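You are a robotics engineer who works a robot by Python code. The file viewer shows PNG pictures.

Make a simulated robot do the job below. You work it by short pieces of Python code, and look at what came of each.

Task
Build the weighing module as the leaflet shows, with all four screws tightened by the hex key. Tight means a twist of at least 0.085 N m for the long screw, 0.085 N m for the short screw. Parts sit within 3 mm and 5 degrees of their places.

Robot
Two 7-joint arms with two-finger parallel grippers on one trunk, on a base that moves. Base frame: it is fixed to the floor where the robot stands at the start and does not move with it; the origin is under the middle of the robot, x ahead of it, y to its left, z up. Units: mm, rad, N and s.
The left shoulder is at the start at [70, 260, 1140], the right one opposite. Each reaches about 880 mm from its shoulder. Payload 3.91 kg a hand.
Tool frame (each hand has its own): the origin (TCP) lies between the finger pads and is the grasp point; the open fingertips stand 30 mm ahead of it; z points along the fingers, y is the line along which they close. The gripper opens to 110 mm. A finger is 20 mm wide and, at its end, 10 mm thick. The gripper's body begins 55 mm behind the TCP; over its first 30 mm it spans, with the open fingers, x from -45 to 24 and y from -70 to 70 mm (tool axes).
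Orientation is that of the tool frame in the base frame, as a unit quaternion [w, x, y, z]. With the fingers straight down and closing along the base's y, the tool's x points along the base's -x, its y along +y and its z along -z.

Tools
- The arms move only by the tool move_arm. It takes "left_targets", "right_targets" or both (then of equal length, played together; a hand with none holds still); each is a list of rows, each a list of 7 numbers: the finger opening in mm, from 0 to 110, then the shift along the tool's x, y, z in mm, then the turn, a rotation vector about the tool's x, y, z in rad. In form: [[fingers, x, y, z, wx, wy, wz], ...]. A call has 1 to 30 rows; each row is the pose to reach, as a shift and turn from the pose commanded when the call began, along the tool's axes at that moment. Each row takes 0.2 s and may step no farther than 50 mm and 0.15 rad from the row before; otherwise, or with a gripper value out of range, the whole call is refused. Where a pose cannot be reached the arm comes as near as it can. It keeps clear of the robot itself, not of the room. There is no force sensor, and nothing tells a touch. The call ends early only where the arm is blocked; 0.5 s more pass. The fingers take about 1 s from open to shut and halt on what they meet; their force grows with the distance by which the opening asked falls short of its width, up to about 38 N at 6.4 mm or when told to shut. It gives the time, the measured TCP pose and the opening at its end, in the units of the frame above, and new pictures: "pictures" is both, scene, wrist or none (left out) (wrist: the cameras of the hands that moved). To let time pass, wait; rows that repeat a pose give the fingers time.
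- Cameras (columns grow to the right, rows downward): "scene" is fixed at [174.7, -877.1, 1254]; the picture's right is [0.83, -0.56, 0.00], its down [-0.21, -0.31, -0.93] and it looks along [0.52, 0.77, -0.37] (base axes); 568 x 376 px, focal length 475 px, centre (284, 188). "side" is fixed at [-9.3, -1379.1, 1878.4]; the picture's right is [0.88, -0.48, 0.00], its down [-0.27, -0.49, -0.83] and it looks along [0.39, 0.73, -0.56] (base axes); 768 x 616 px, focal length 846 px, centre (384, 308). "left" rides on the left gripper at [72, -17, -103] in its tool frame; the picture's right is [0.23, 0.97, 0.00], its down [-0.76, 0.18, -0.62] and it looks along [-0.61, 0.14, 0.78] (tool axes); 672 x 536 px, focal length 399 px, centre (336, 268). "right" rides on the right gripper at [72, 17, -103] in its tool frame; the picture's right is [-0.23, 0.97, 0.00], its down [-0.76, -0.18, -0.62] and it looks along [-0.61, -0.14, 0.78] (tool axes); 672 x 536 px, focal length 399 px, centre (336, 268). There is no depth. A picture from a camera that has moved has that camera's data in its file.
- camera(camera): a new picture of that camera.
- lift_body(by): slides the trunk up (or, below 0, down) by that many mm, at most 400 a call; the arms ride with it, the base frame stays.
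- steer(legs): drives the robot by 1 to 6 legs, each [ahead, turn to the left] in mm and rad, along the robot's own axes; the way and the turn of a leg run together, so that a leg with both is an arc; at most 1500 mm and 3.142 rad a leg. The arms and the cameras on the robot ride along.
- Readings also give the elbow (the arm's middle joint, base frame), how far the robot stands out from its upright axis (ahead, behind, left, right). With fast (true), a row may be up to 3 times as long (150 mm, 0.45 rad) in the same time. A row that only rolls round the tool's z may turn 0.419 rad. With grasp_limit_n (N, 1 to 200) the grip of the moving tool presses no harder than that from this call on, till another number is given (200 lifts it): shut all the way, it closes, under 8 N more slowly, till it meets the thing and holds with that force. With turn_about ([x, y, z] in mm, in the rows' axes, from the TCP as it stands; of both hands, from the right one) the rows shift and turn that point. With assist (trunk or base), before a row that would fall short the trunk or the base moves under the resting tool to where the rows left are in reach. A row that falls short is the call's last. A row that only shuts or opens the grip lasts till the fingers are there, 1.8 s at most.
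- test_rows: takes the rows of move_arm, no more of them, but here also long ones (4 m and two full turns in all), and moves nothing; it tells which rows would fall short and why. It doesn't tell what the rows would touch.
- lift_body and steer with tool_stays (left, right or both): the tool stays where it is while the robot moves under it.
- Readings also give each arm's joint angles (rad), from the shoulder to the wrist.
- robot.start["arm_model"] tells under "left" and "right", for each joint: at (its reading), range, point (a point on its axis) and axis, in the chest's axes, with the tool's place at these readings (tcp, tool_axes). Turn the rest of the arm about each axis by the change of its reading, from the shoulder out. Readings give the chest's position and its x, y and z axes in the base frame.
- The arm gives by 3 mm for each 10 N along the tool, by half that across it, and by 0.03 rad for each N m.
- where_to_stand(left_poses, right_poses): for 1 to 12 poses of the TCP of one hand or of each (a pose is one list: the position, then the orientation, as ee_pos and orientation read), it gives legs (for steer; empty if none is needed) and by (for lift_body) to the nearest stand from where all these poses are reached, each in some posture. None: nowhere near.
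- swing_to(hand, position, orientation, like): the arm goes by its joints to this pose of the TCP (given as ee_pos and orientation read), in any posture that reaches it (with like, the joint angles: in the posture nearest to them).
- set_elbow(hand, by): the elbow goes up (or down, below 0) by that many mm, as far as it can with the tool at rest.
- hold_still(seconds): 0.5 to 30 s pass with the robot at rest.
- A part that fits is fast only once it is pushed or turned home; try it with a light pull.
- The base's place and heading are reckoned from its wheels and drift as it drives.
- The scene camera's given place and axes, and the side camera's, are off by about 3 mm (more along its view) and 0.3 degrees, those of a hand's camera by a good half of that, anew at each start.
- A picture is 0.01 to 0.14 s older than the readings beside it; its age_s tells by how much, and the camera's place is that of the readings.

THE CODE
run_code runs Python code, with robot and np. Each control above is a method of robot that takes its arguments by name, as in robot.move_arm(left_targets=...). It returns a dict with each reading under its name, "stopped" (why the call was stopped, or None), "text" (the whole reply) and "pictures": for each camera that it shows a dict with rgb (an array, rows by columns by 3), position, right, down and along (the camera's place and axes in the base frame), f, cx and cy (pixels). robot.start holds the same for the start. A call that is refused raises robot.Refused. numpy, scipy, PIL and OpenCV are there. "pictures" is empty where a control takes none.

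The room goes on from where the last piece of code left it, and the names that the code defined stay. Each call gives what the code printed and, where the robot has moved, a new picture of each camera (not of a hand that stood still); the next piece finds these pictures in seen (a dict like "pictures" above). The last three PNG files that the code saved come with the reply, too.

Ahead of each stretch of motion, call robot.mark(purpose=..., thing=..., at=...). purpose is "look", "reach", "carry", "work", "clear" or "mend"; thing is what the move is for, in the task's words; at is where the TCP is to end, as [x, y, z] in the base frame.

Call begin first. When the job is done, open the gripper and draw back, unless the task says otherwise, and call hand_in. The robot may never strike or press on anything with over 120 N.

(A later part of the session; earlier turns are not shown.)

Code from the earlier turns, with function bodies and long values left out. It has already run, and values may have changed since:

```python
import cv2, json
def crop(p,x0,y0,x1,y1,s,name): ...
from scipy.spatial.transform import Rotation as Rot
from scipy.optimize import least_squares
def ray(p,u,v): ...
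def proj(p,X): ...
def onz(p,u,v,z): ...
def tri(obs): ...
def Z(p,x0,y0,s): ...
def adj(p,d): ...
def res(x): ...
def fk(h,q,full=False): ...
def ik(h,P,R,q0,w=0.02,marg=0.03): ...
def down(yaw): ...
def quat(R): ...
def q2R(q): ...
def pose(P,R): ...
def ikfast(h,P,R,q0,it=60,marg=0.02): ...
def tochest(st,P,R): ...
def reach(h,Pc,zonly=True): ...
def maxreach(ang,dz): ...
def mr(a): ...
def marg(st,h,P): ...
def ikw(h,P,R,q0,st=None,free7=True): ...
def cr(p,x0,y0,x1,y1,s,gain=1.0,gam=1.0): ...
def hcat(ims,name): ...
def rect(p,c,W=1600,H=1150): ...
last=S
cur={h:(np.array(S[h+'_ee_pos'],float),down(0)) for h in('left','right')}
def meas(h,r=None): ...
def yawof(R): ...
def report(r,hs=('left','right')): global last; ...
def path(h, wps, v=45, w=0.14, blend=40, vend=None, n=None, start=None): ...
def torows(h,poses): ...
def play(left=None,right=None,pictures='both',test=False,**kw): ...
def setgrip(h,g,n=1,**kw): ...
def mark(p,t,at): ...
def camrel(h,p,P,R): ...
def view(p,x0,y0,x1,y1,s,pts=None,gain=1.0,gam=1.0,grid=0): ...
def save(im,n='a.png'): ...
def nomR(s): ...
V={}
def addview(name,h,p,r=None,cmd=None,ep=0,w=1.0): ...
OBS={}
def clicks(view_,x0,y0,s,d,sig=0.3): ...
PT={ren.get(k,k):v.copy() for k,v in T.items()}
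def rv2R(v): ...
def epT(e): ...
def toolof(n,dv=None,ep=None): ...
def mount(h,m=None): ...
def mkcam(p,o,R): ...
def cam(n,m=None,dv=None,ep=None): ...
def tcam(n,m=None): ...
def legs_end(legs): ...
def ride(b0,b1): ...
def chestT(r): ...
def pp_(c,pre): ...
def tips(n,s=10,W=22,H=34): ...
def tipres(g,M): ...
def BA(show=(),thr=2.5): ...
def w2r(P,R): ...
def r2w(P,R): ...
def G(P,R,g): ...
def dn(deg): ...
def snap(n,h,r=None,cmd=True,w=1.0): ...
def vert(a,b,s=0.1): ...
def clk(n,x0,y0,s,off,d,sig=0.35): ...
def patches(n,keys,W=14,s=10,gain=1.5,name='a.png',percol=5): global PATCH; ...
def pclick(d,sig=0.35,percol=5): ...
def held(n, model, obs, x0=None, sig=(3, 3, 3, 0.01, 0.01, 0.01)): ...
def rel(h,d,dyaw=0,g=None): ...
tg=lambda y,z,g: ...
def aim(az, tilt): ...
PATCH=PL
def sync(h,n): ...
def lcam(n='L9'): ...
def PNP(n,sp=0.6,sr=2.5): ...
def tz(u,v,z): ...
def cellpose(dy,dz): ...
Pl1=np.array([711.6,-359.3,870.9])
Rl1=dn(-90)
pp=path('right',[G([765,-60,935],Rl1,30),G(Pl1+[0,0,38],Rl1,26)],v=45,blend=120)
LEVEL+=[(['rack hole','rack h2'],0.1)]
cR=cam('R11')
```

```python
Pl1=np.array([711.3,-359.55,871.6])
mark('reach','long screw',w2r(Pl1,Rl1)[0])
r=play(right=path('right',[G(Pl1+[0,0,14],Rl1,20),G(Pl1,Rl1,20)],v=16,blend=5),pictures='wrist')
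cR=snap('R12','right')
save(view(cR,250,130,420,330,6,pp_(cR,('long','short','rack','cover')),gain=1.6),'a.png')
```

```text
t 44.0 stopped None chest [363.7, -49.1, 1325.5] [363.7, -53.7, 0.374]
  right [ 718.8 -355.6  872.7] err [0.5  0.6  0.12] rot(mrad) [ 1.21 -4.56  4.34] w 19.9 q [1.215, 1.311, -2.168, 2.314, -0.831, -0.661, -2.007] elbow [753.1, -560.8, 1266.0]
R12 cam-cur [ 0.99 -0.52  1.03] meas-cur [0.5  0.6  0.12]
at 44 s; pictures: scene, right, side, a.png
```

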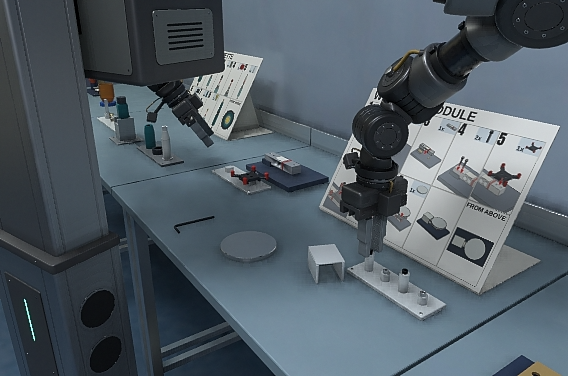

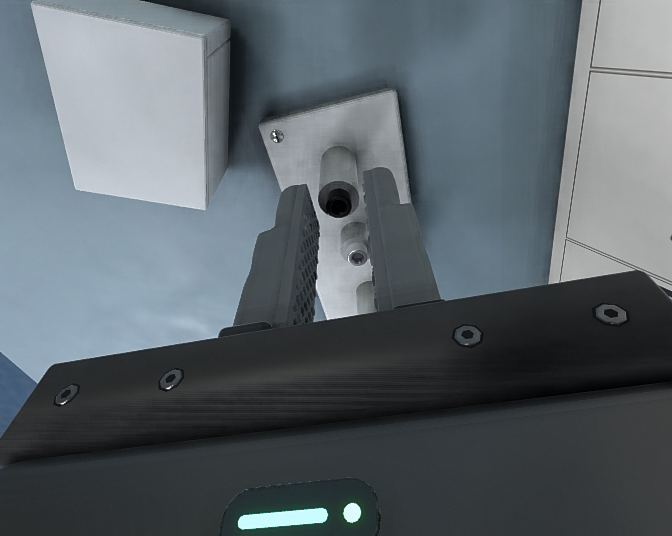

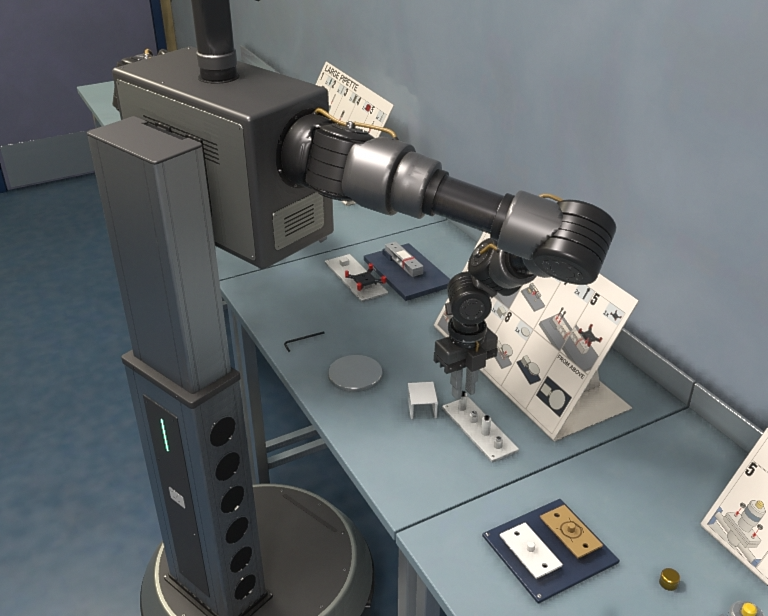

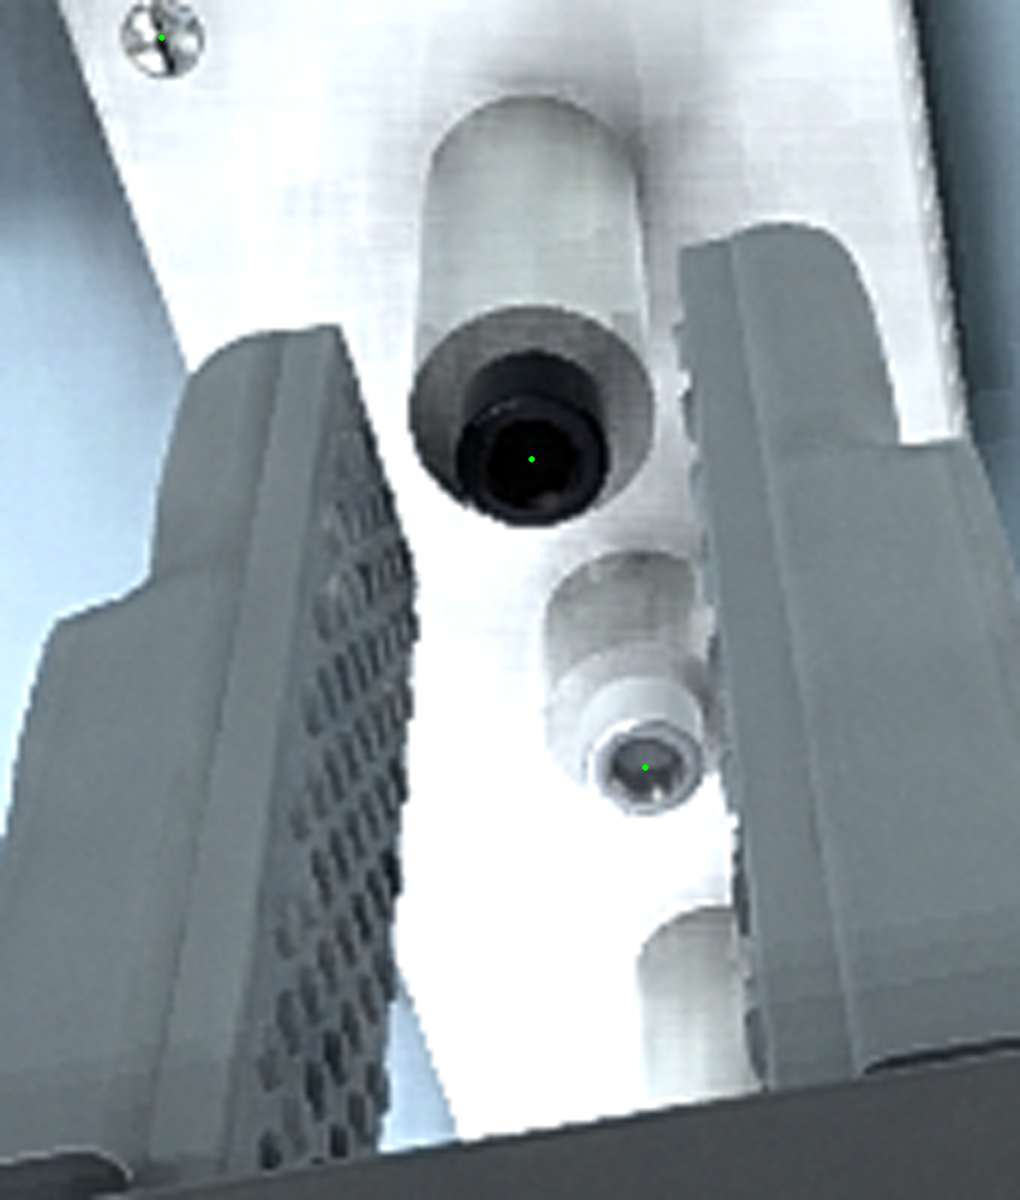

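```python
clk('R12',250,130,6,0,{'long1':(532,460),'short1':(646,769),'rack h2':(163,39)})
Pt,Rt=PNP('R12');print(Rt.T@(PT['long1']-Pt))
a=rel('right',[-0.4,0,-0.5],0,0)
r=play(right=[a,a,a],pictures='wrist')
if last['right_gripper_width']>11: r=setgrip('right',0,pictures='wrist')
cR=snap('R12g','right')
Ph4=np.array([867.65,202.05,914.])
pp=[rel('right',[0,0,z]) for z in(5,17,32)]
pp+=path('right',[rel('right',[0,5,52]),G([765,-60,945],Rl1,0),G(Ph4+[-5,-15,22],Rl1,0),G(Ph4,Rl1,0)],v=45,blend=40,start=pp[-1][:2])
play(right=pp,test=True)
```

```text
R12 tool [ 711.79 -359.45  871.98] yaw -89.9 tilt [2.43 0.5 ] | -cmd [0.49 0.1  0.38] [ 0.5  -2.43  1.71] maxres 0.2
[-0.11 -0.55 25.65]
t 45.2 stopped None chest [363.6, -49.1, 1325.5] [363.7, -53.7, 0.374]
  right [ 718.7 -355.4  872.8] err [0.8  0.8  0.72] rot(mrad) [-0.2  -5.98 -6.97] w 8.9 q [1.215, 1.311, -2.168, 2.314, -0.831, -0.66, -1.998] elbow [753.1, -560.8, 1266.0]
R12g cam-cur [ 1.2  -0.51  1.08] meas-cur [0.8  0.8  0.72]
18 rows: every row is in reach
at 45 s; pictures: scene, right, side
```

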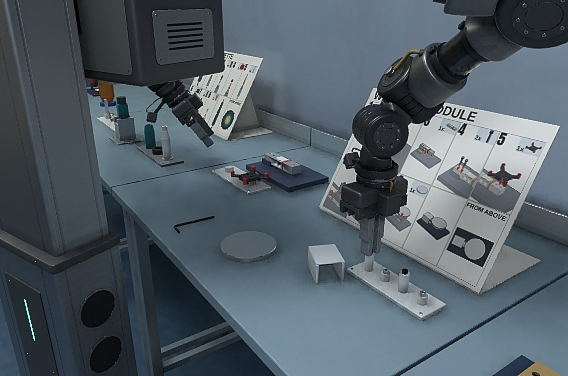

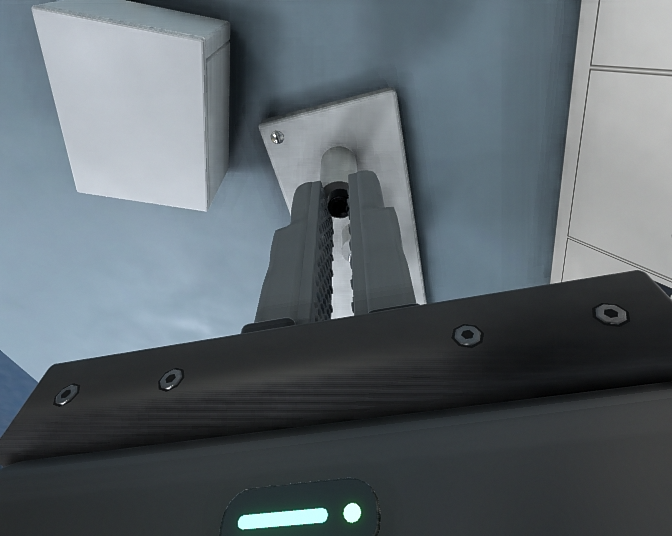

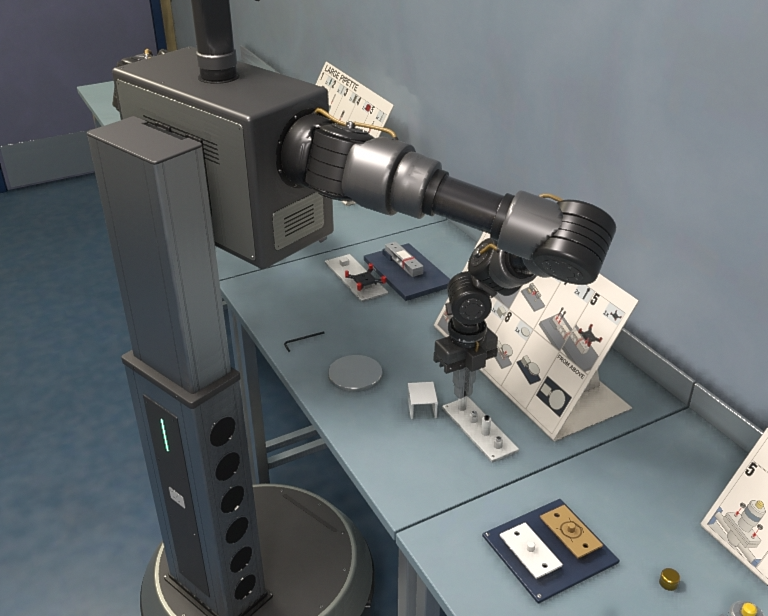

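```python
pp=[rel('right',[0,0,z]) for z in(6,20,36,46)]
pp+=path('right',[rel('right',[2,15,52]),G([765,-60,945],Rl1,0),G(Ph4+[-5,-15,22],Rl1,0),G(Ph4,Rl1,0)],v=45,blend=30,start=pp[-1][:2])
rt_=play(right=pp,test=True)
mark('carry','long screw',w2r(Ph4-[0,0,30],Rl1)[0])
if 'every row' in rt_['text']:
    r=play(right=pp)
    cR=snap('R13','right');cL=snap('L11','left')
    hcat([view(cR,285,110,405,270,7,pp_(cR,('C ','pk B')),gain=1.2),view(cL,270,180,365,330,7,pp_(cL,('pk B','pk FN','C ')),gain=1.7)],'a.png')
```

```text
19 rows: every row is in reach
t 49.7 stopped None chest [362.8, -49.6, 1326.0] [363.7, -53.7, 0.374]
  right [874.6 206.2 915.6] err [ 3.86 -0.27  0.54] rot(mrad) [-0.21 -3.15 -6.97] w 8.9 q [1.445, -0.34, -2.124, 0.73, -1.126, 0.286, -1.6] elbow [787.8, 0.4, 1267.1]
R13 cam-cur [ 4.24 -0.98  0.55] meas-cur [ 3.86 -0.27  0.54]
L11 cam-cur [-0.22 -1.49  1.69] meas-cur [0.08 0.68 0.49]
at 50 s; pictures: scene, right, side, a.png
```

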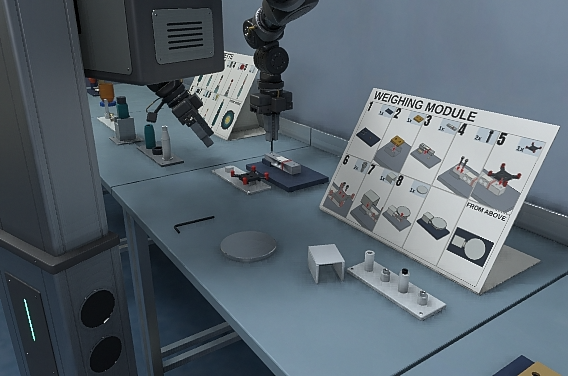

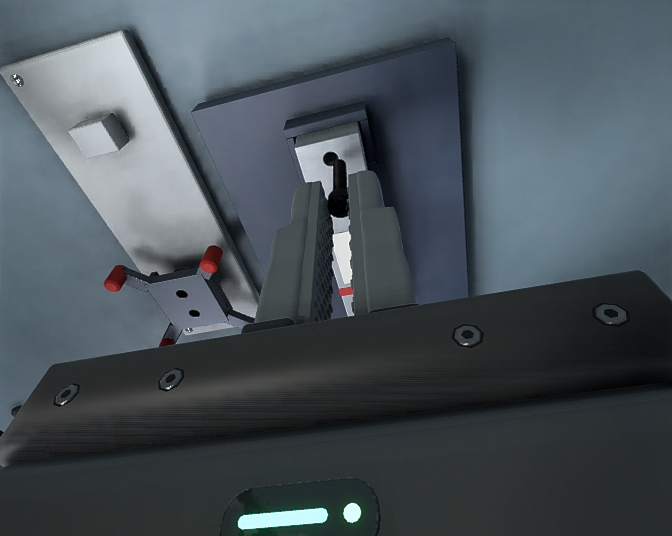

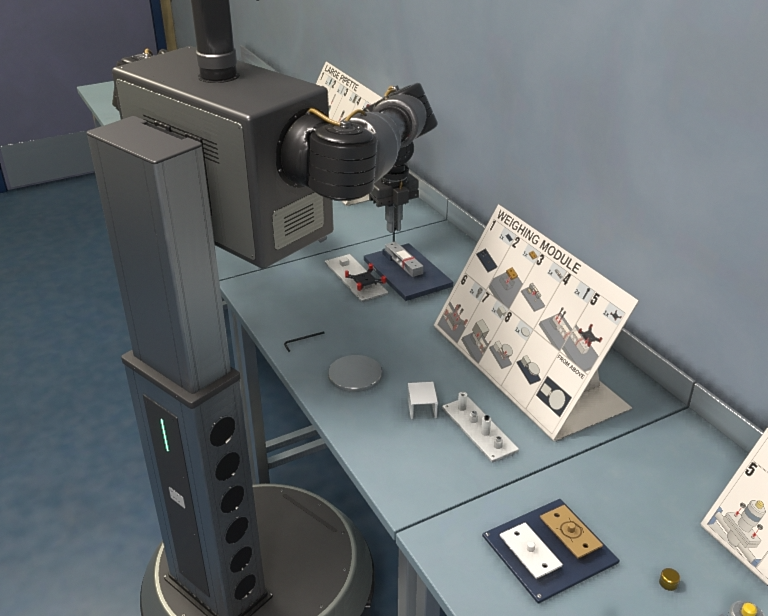

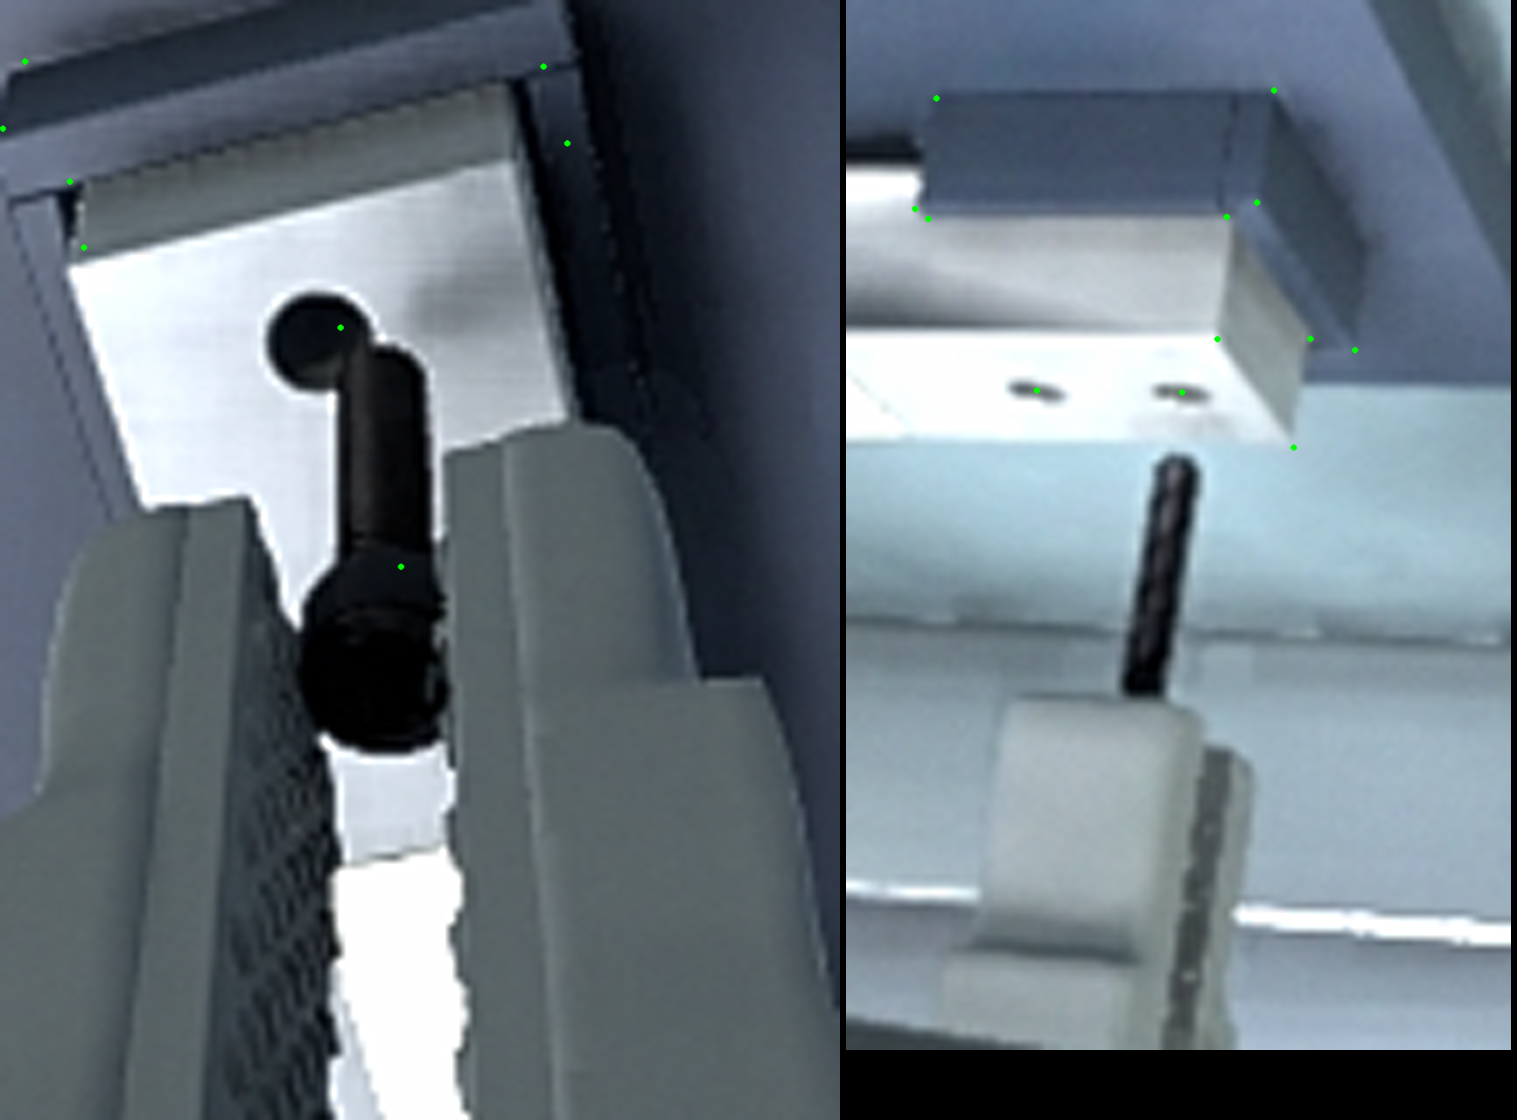

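```python
V['R13']['P']=np.mean(V['R13']['all'][:2],0);V['R13']['w']=0.6
clk('R13',285,110,7,0,{'C h4':(319,341),'C c3':(67,266),'C c4':(515,156),'pk BNlow':(7,73),'pk BNi':(57,195),'pk BFi':(530,75)},0.35)
clk('L11',270,180,7,846,{'C h4':(1182,392),'C h3':(1036,391),'C c3':(1217,336),'C c4':(1296,448),'pk BNlow':(1275,91),'pk BNo':(1258,204),'pk FNlow':(938,96),'pk FNo':(918,209)},0.35)
patches('R13',['base c2','base c3','sph1','sph2','sp2','sp3','pk BFo','pk BNo'],percol=4,name='a.png');PR=PATCH
patches('L11',['base c1','base c2','base c3','sph1','sph2','sp1','sp2','sp4'],percol=4,name='b.png');PL=PATCH
```

```text
at 50 s; pictures: a.png, b.png
```

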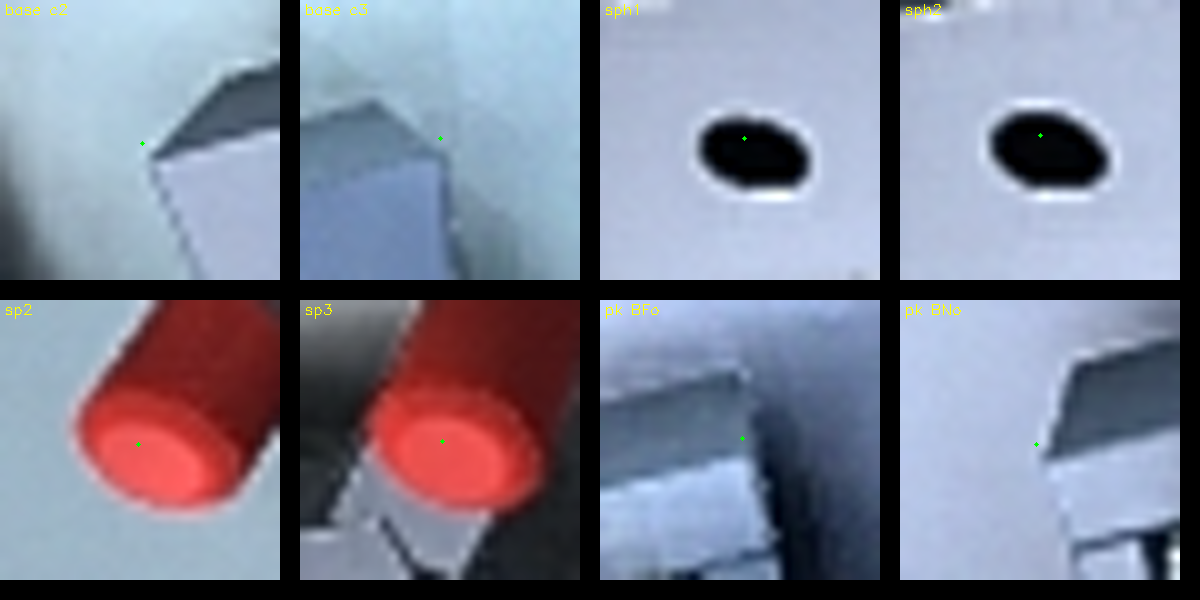

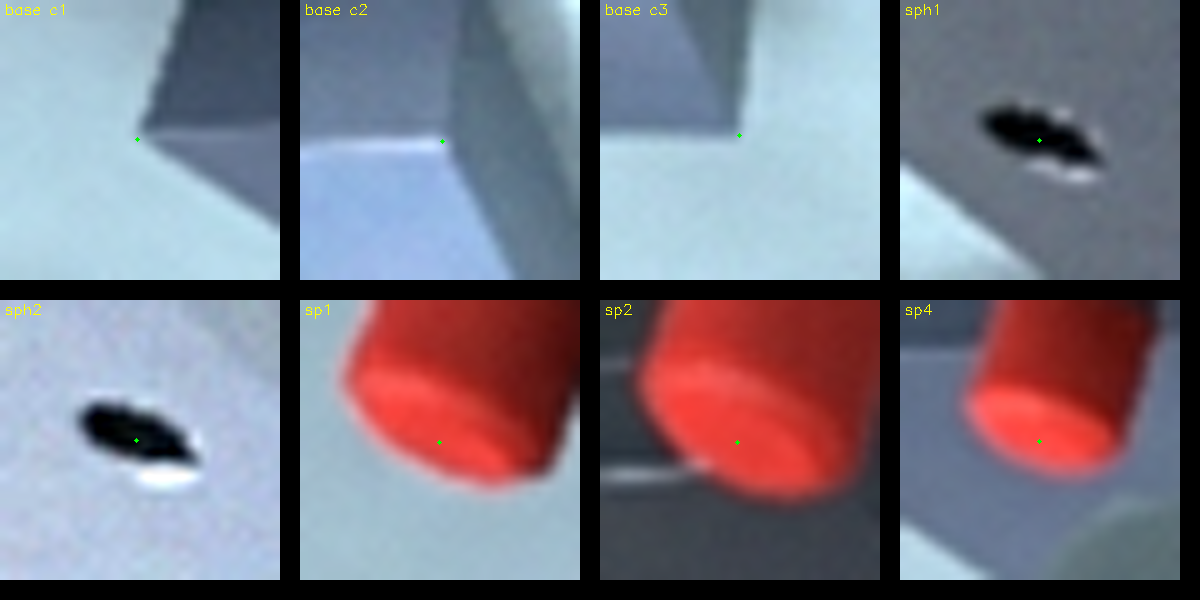

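```python
PATCH=PR;pclick({'base c2':(149,160),'base c3':(444,156),'sph1':(754,153),'sph2':(1050,150),'sp2':(152,461),'sp3':(451,456),'pk BFo':(752,453),'pk BNo':(1042,461)},0.4,4)
PATCH=PL;pclick({'base c1':(138,134),'base c2':(446,144),'base c3':(739,137),'sph1':(1042,136),'sph2':(139,434),'sp1':(443,440),'sp2':(738,446),'sp4':(1039,439)},0.4,4)
Pt,Rt=PNP('R13',0.8,4);PNP('L11')
def axis2(c1,l1,c2,l2):
    ns=[];ds=[]
    for c,l in((c1,l1),(c2,l2)):
        o,a=ray(c,*l[0]);_,b=ray(c,*l[1]);n=np.cross(a,b);n/=np.linalg.norm(n);ns.append(n);ds.append(n@o)
    return lambda z:np.linalg.solve(np.array(ns+[[0,0,1]]),np.array(ds+[z]))
cR=cam('R13');cL=cam('L11')
ax=axis2(cR,[(285+383/7,110+390/7),(285+374/7,110+685/7)],cL,[(270+(1177-846)/7,180+475/7),(270+(1145-846)/7,180+690/7)])
for z in(848,850,852,885,889): print(ax(z),proj(cL,ax(z))*7-[270*7-846,180*7],proj(cR,ax(z))*7-[285*7,110*7],Rt.T@(ax(z)-Pt))
print(onz(cR,*OBS[('R13','C h4')][:2],843.7))
```

```text
R13 tool [872.3  201.74 914.24] yaw -90.48 tilt [-3.64  4.47] | -cmd [ 4.65 -0.31  0.24] [ 4.45  3.66 -8.38] maxres 11.6
L11 tool [701.38 273.96 917.72] yaw -26.99 tilt [ 514.19 -257.95] | -cmd [-0.15 -0.3   0.54] [-0.93 -0.57 -0.05] maxres 1.3
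[872.04 201.58 848.  ] [1182.07  440.96] [383.79 364.2 ] [-0.46 -0.01 66.24]
[872.02 201.59 850.  ] [1179.67  457.07] [383.4  376.96] [-0.44 -0.04 64.24]
[872.  201.6 852. ] [1177.26  473.25] [383.   389.94] [-0.42 -0.07 62.24]
[871.62 201.82 885.  ] [1136.19  749.19] [375.28 643.04] [-0.06 -0.57 29.24]
[871.58 201.85 889.  ] [1131.03  783.84] [374.16 679.72] [-0.01 -0.63 25.25]
[867.83 202.32 843.7 ]
at 50 s; pictures: none, as the robot has not moved
```

```python
PT['C c4']=np.array([882.7,211.2,843.7]);V['R13']['R']=Rot.from_euler('z',-0.002).as_matrix()@V['R13']['R']
BA(('C ',))
Pt,Rt=PNP('R13',0.8,4);cR=cam('R13');cL=cam('L11')
ax=axis2(cR,[(285+383/7,110+390/7),(285+374/7,110+685/7)],cL,[(270+(1177-846)/7,180+475/7),(270+(1145-846)/7,180+690/7)])
for z in(850,852,885,889): print(ax(z),proj(cL,ax(z))*7-[270*7-846,180*7],proj(cR,ax(z))*7-[285*7,110*7],Rt.T@(ax(z)-Pt))
print(onz(cR,*OBS[('R13','C h4')][:2],843.7))
```

```text
big L0 pk FNlow [ 0.14 -1.26]
chi2 389 n 1061 par 399
left [ 0.13  0.67  2.29 -1.72  1.98 -0.33] +- [0.22 0.17 0.33 1.02 0.91 0.78]
right [ 0.75 -1.06 -1.95 -0.7  -2.11 -1.84] +- [0.23 0.2  0.35 1.11 1.14 0.86]
ep 1 [-4.5  -3.53 -1.1  -0.37 -0.26 -6.96]
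C bF [883.08 124.15 844.11] +- [0.5  0.55 0.67]
C bN [852.71 123.66 843.35] +- [0.48 0.51 0.63]
C c1 [882.72  78.19 843.72] +- [0.49 0.62 0.63]
C c2 [852.86  78.08 843.72] +- [0.48 0.6  0.63]
C c3 [852.81 211.34 843.61] +- [0.5  0.46 0.56]
C c4 [882.57 211.59 843.97] +- [0.53 0.49 0.57]
C h1 [867.85  87.98 843.74] +- [0.48 0.55 0.61]
C h2 [867.78 105.65 843.71] +- [0.48 0.53 0.61]
C h3 [867.67 184.49 843.78] +- [0.51 0.48 0.56]
C h4 [867.6  202.42 843.78] +- [0.5  0.47 0.56]
R13 tool [871.59 202.12 914.12] yaw -90.39 tilt [1.35 0.04] | -cmd [3.93 0.01 0.21] [ 0.19 -1.42 -6.8 ] maxres 1.5
[871.63 201.73 850.  ] [1179.75  456.54] [383.39 377.3 ] [-0.4  -0.04 64.12]
[871.6  201.74 852.  ] [1177.34  472.7 ] [382.99 390.37] [-0.38 -0.07 62.12]
[871.04 202.03 885.  ] [1136.28  748.57] [375.22 645.07] [-0.1  -0.59 29.12]
[870.97 202.06 889.  ] [1131.12  783.24] [374.09 681.98] [-0.07 -0.65 25.12]
[867.48 202.45 843.7 ]
at 50 s; pictures: none, as the robot has not moved
```

```python
def syncp(h,n): cur[h]=(w2r(*toolof(n))[0],cur[h][1])
cur['right']=(cur['right'][0],Rot.from_rotvec([0.0003,-0.003,-0.0055]).as_matrix()@cur['right'][1]);syncp('right','R13')
SCR=dict(tip=Rt.T@(ax(850)-Pt),top=Rt.T@(ax(889)-Pt))
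def autoclick(n,ref,keys,W=9,S_=6,sig=0.4,verbose=False):
    # find each point in view n by warping a level patch around it from view ref
    c=cam(n);c0=cam(ref);g=lambda c:cv2.cvtColor(c['rgb'],cv2.COLOR_RGB2GRAY).astype(np.float32)
    I,I0=g(c),g(c0);H_,W_=I.shape;got=[]
    for k in keys:
        X=PT[k];uv=proj(c,X)
        if not(W+S_+1<uv[0]<W_-W-S_-1 and W+S_+1<uv[1]<H_-W-S_-1):continue
        uv0=np.array(OBS[(ref,k)][:2]) if(ref,k) in OBS else None
        if uv0 is None: continue
        q=np.array([X+d for d in([0,0,0],[3,0,0],[0,3,0])]);A=proj(c,q);B_=proj(c0,q);B_+=uv0-B_[0]
        up=3
        M=cv2.getAffineTransform(np.float32((A-uv)*up+W*up-0.5),np.float32(B_-0.5))
        tpl=cv2.warpAffine(I0,M,(2*W*up,2*W*up),flags=cv2.INTER_CUBIC|cv2.WARP_INVERSE_MAP,borderMode=cv2.BORDER_REPLICATE)
        R_=W+S_;M2=np.float32([[1/up,0,uv[0]-0.5-(R_*up-0.5)/up],[0,1/up,uv[1]-0.5-(R_*up-0.5)/up]])
        win=cv2.warpAffine(I,M2,(2*R_*up,2*R_*up),flags=cv2.INTER_CUBIC|cv2.WARP_INVERSE_MAP)
        m=cv2.matchTemplate(win,tpl,cv2.TM_CCOEFF_NORMED);j,i=np.unravel_index(m.argmax(),m.shape)
        if m.max()<0.88 or not(0<i<m.shape[1]-1 and 0<j<m.shape[0]-1): continue
        di=0.5*(m[j,i-1]-m[j,i+1])/(m[j,i-1]-2*m[j,i]+m[j,i+1]);dj=0.5*(m[j-1,i]-m[j+1,i])/(m[j-1,i]-2*m[j,i]+m[j+1,i])
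        d=(np.array([i+di,j+dj])-S_*up)/up;OBS[(n,k)]=(uv[0]+d[0],uv[1]+d[1],sig);got.append(k)
        if verbose: print(k,d,m.max().round(2))
    return got
def track(n,h,ref,**kw):
    snap(n,h,cmd=False)
    got=autoclick(n,ref,[k for(m,k) in list(OBS) if m==ref and not k.startswith(('cA',))],**kw)
    for it in range(4):
        r=least_squares(lambda d:np.concatenate([((proj(cam(n,dv=d),np.array([PT[k] for k in got]))-np.array([OBS[(n,k)][:2] for k in got]))/0.4).ravel(),d/np.array([.8]*3+[4]*3)]),np.zeros(6))
        e=np.abs(r.fun[:-6]).reshape(-1,2).max(1)
        if e.max()<3: break
        k=got.pop(int(e.argmax()));del OBS[(n,k)]
    print(len(got),'points');return PNP(n,0.8,4)
mark('carry','long screw',w2r(Ph4-[0,0,30],Rl1)[0])
r=play(right=[rel('right',[-2.8,0.4,-0.5]),rel('right',[-4.05,0.65,-2.2]),rel('right',[-4.05,0.65,-4.4])],pictures='wrist')
Pt,Rt=track('R14','right','R13');print('tip',Pt+Rt@SCR['tip'],'top',Pt+Rt@SCR['top'])
track('L12','left','L11')
cR=cam('R14');cL=cam('L12')
def pair(cR,cL,extra=None,name='a.png'):
    X=np.array([PT[k] for k in('C h3','C h4')]+([] if extra is None else list(extra)))
    hcat([view(cR,305,130,375,230,10,proj(cR,X),gain=1.6,gam=0.8),view(cL,280,205,350,305,10,proj(cL,X),gain=1.4)],name)
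pair(cR,cL,[Pt+Rt@SCR['tip']])
```

```text
t 50.7 stopped None chest [362.8, -49.7, 1326.0] [363.7, -53.7, 0.374]
  right [869.  206.5 910.1] err [-1.61 -0.63 -0.76] rot(mrad) [-0.51  2.68  1.36] w 8.9 q [1.436, -0.34, -2.121, 0.744, -1.122, 0.271, -1.59] elbow [788.6, -3.1, 1261.1]
R14 cam-cur [-3.12  1.03 -1.03] meas-cur [-1.61 -0.63 -0.76]
13 points
R14 tool [866.59 202.58 909.74] yaw -90.37 tilt [ 0.78 -0.18] | -cmd [-0.95 -0.19  0.02] [-0.3   2.16 -0.96] maxres 1.7
tip [866.59 202.18 845.62] top [865.95 202.52 884.62]
L12 cam-cur [-0.22 -1.58  1.67] meas-cur [0.08 0.68 0.49]
14 points
L12 tool [701.28 274.   917.73] yaw -26.98 tilt [ 514.35 -257.25] | -cmd [-0.25 -0.32  0.63] [-0.24 -0.68  0.44] maxres 1.7
at 51 s; pictures: scene, right, side, a.png
```

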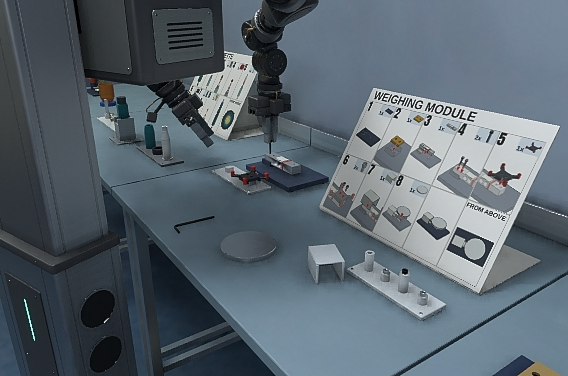

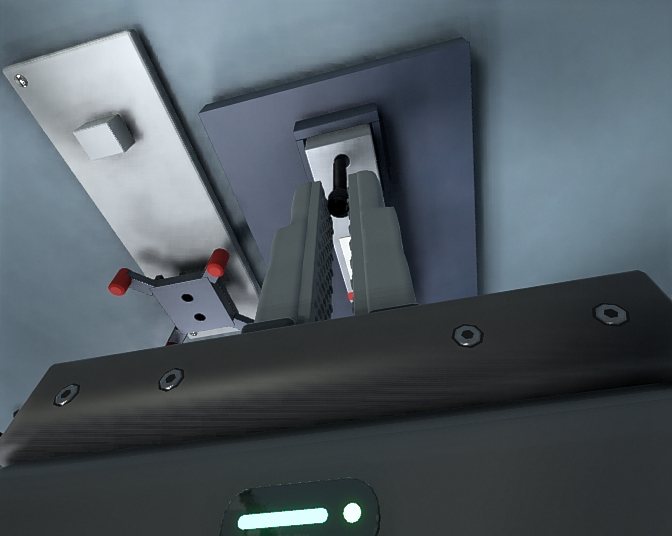

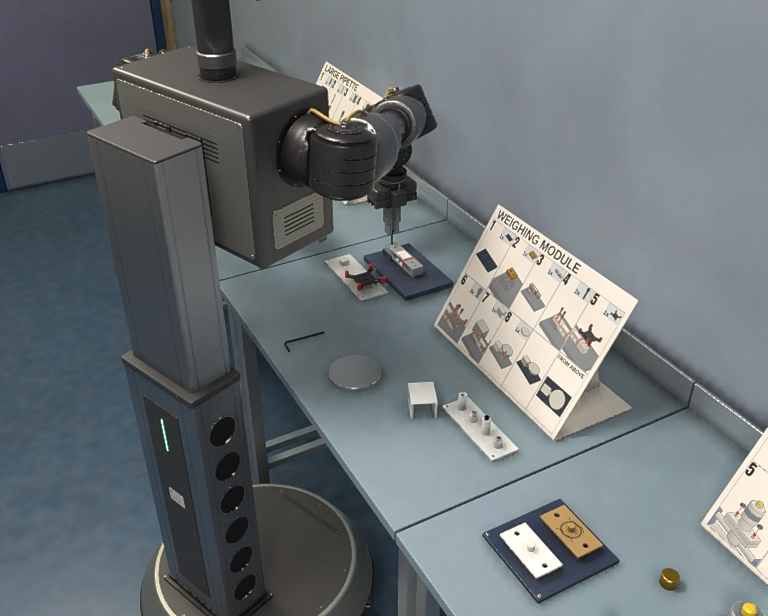

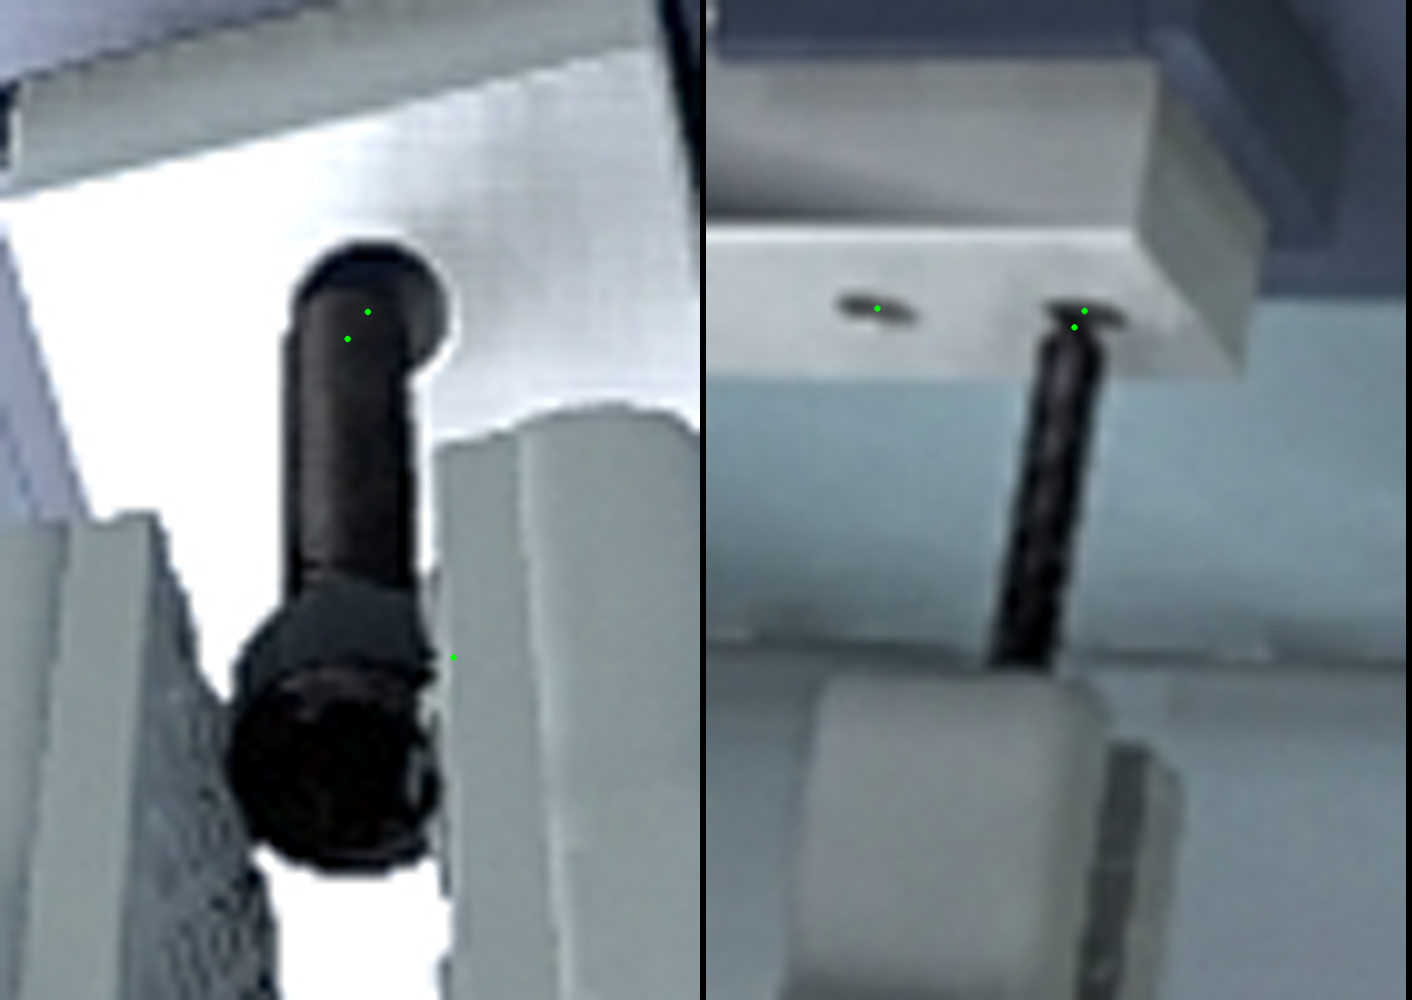

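```python
syncp('right','R14')
r=play(right=[rel('right',[0.65,0.1,-0.8]),rel('right',[0.65,0.1,-2.5]),rel('right',[0.7,0.1,-4.5]),rel('right',[0.8,0.1,-7])],pictures='wrist')
Pt,Rt=track('R15','right','R13');print('tip',Pt+Rt@SCR['tip'],'top',Pt+Rt@SCR['top'])
pair(cam('R15'),lcam('L12'),[Pt+Rt@SCR['tip']])
```

```text
t 51.9 stopped None chest [362.8, -49.6, 1326.0] [363.7, -53.7, 0.374]
  right [870.2 207.1 904.2] err [-0.26  0.06  0.32] rot(mrad) [-0.51  2.68  1.36] w 8.9 q [1.421, -0.351, -2.14, 0.709, -1.112, 0.283, -1.604] elbow [783.9, 4.4, 1257.1]
R15 cam-cur [ 0.7   0.57 -1.12] meas-cur [-0.26  0.06  0.32]
13 points
R15 tool [867.66 202.74 902.62] yaw -90.37 tilt [1.88 0.88] | -cmd [ 0.28  0.06 -0.12] [ 0.76  1.06 -0.95] maxres 1.6
tip [867.74 202.4  838.5 ] top [867.05 202.7  877.5 ]
at 52 s; pictures: scene, right, side, a.png
```

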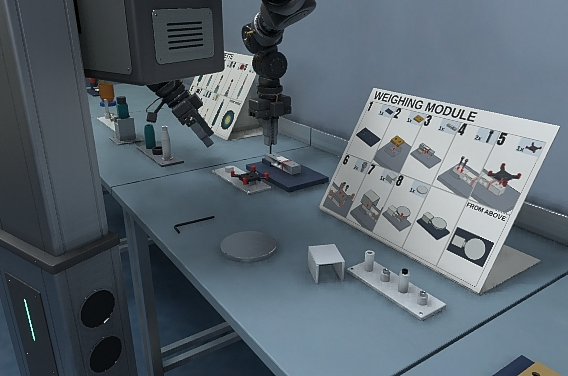

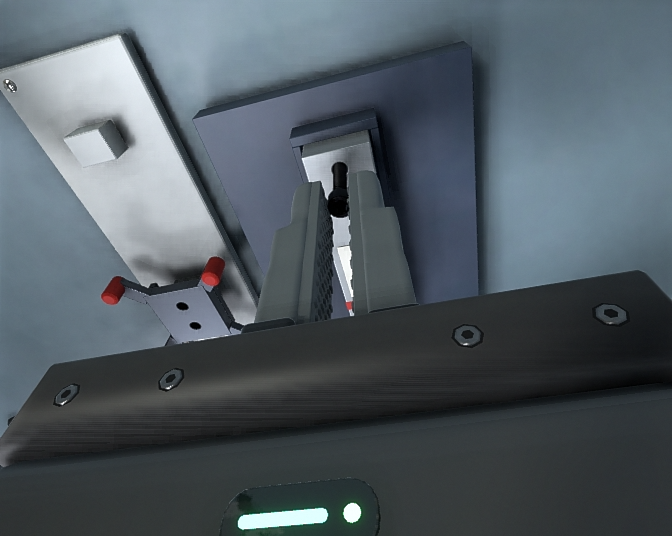

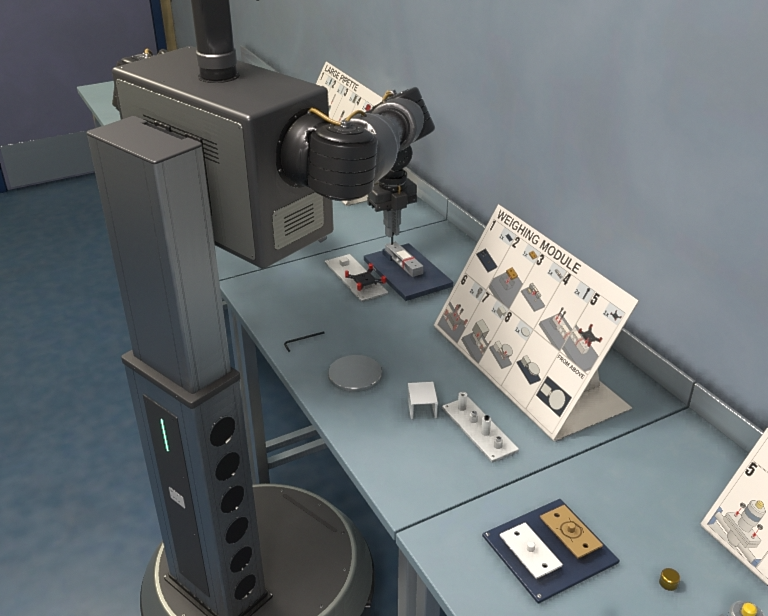

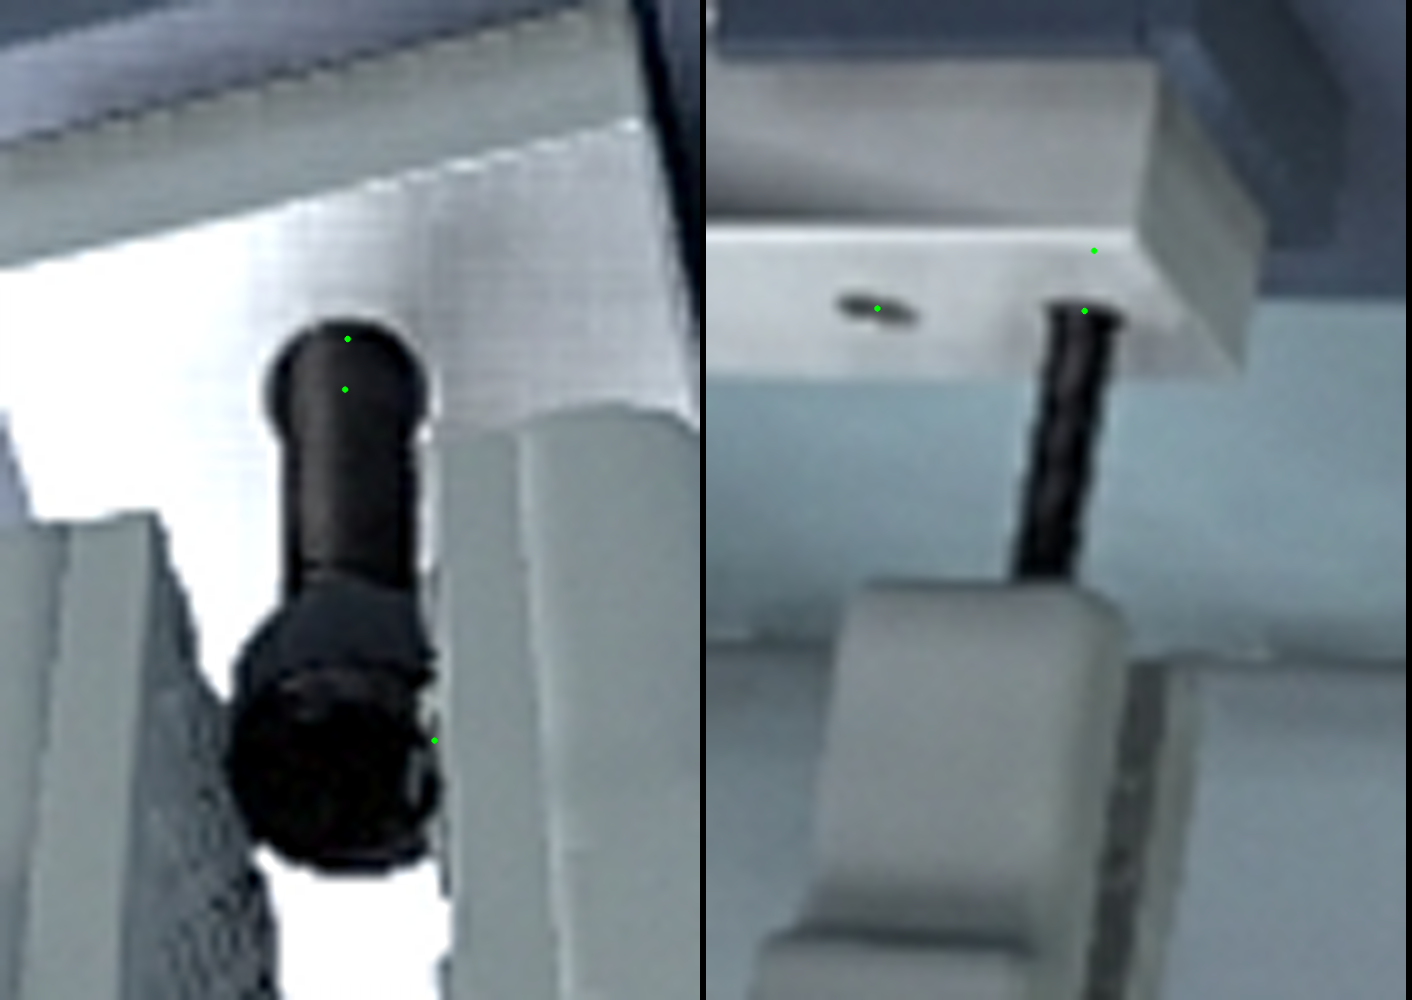

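```python
syncp('right','R15')
r=play(right=[rel('right',[0,0,z]) for z in(-5,-12,-17,-20.5,-22.5,-23.5)],pictures='wrist')
Pt,Rt=track('R16','right','R15');print('tip',Pt+Rt@SCR['tip'],'top',Pt+Rt@SCR['top'])
pair(cam('R16'),lcam('L12'),[Pt+Rt@SCR['top']])
```

```text
t 53.4 stopped None chest [362.5, -50.0, 1326.1] [363.7, -53.7, 0.374]
  right [870.5 207.1 878.9] err [-0.23 -0.01 -1.36] rot(mrad) [-0.51  2.68 -0.06] w 8.9 q [1.365, -0.387, -2.199, 0.607, -1.079, 0.318, -1.632] elbow [770.9, 9.1, 1241.1]
R16 cam-cur [-1.32  0.08  1.01] meas-cur [-0.23 -0.01 -1.36]
10 points
R16 tool [867.27 202.85 880.1 ] yaw -90.37 tilt [ 1.85 -1.17] | -cmd [-0.39  0.11  0.97] [-1.29  1.09 -1.  ] maxres 1.9
tip [867.35 202.38 815.97] top [866.67 202.76 854.97]
at 53 s; pictures: scene, right, side, a.png
```

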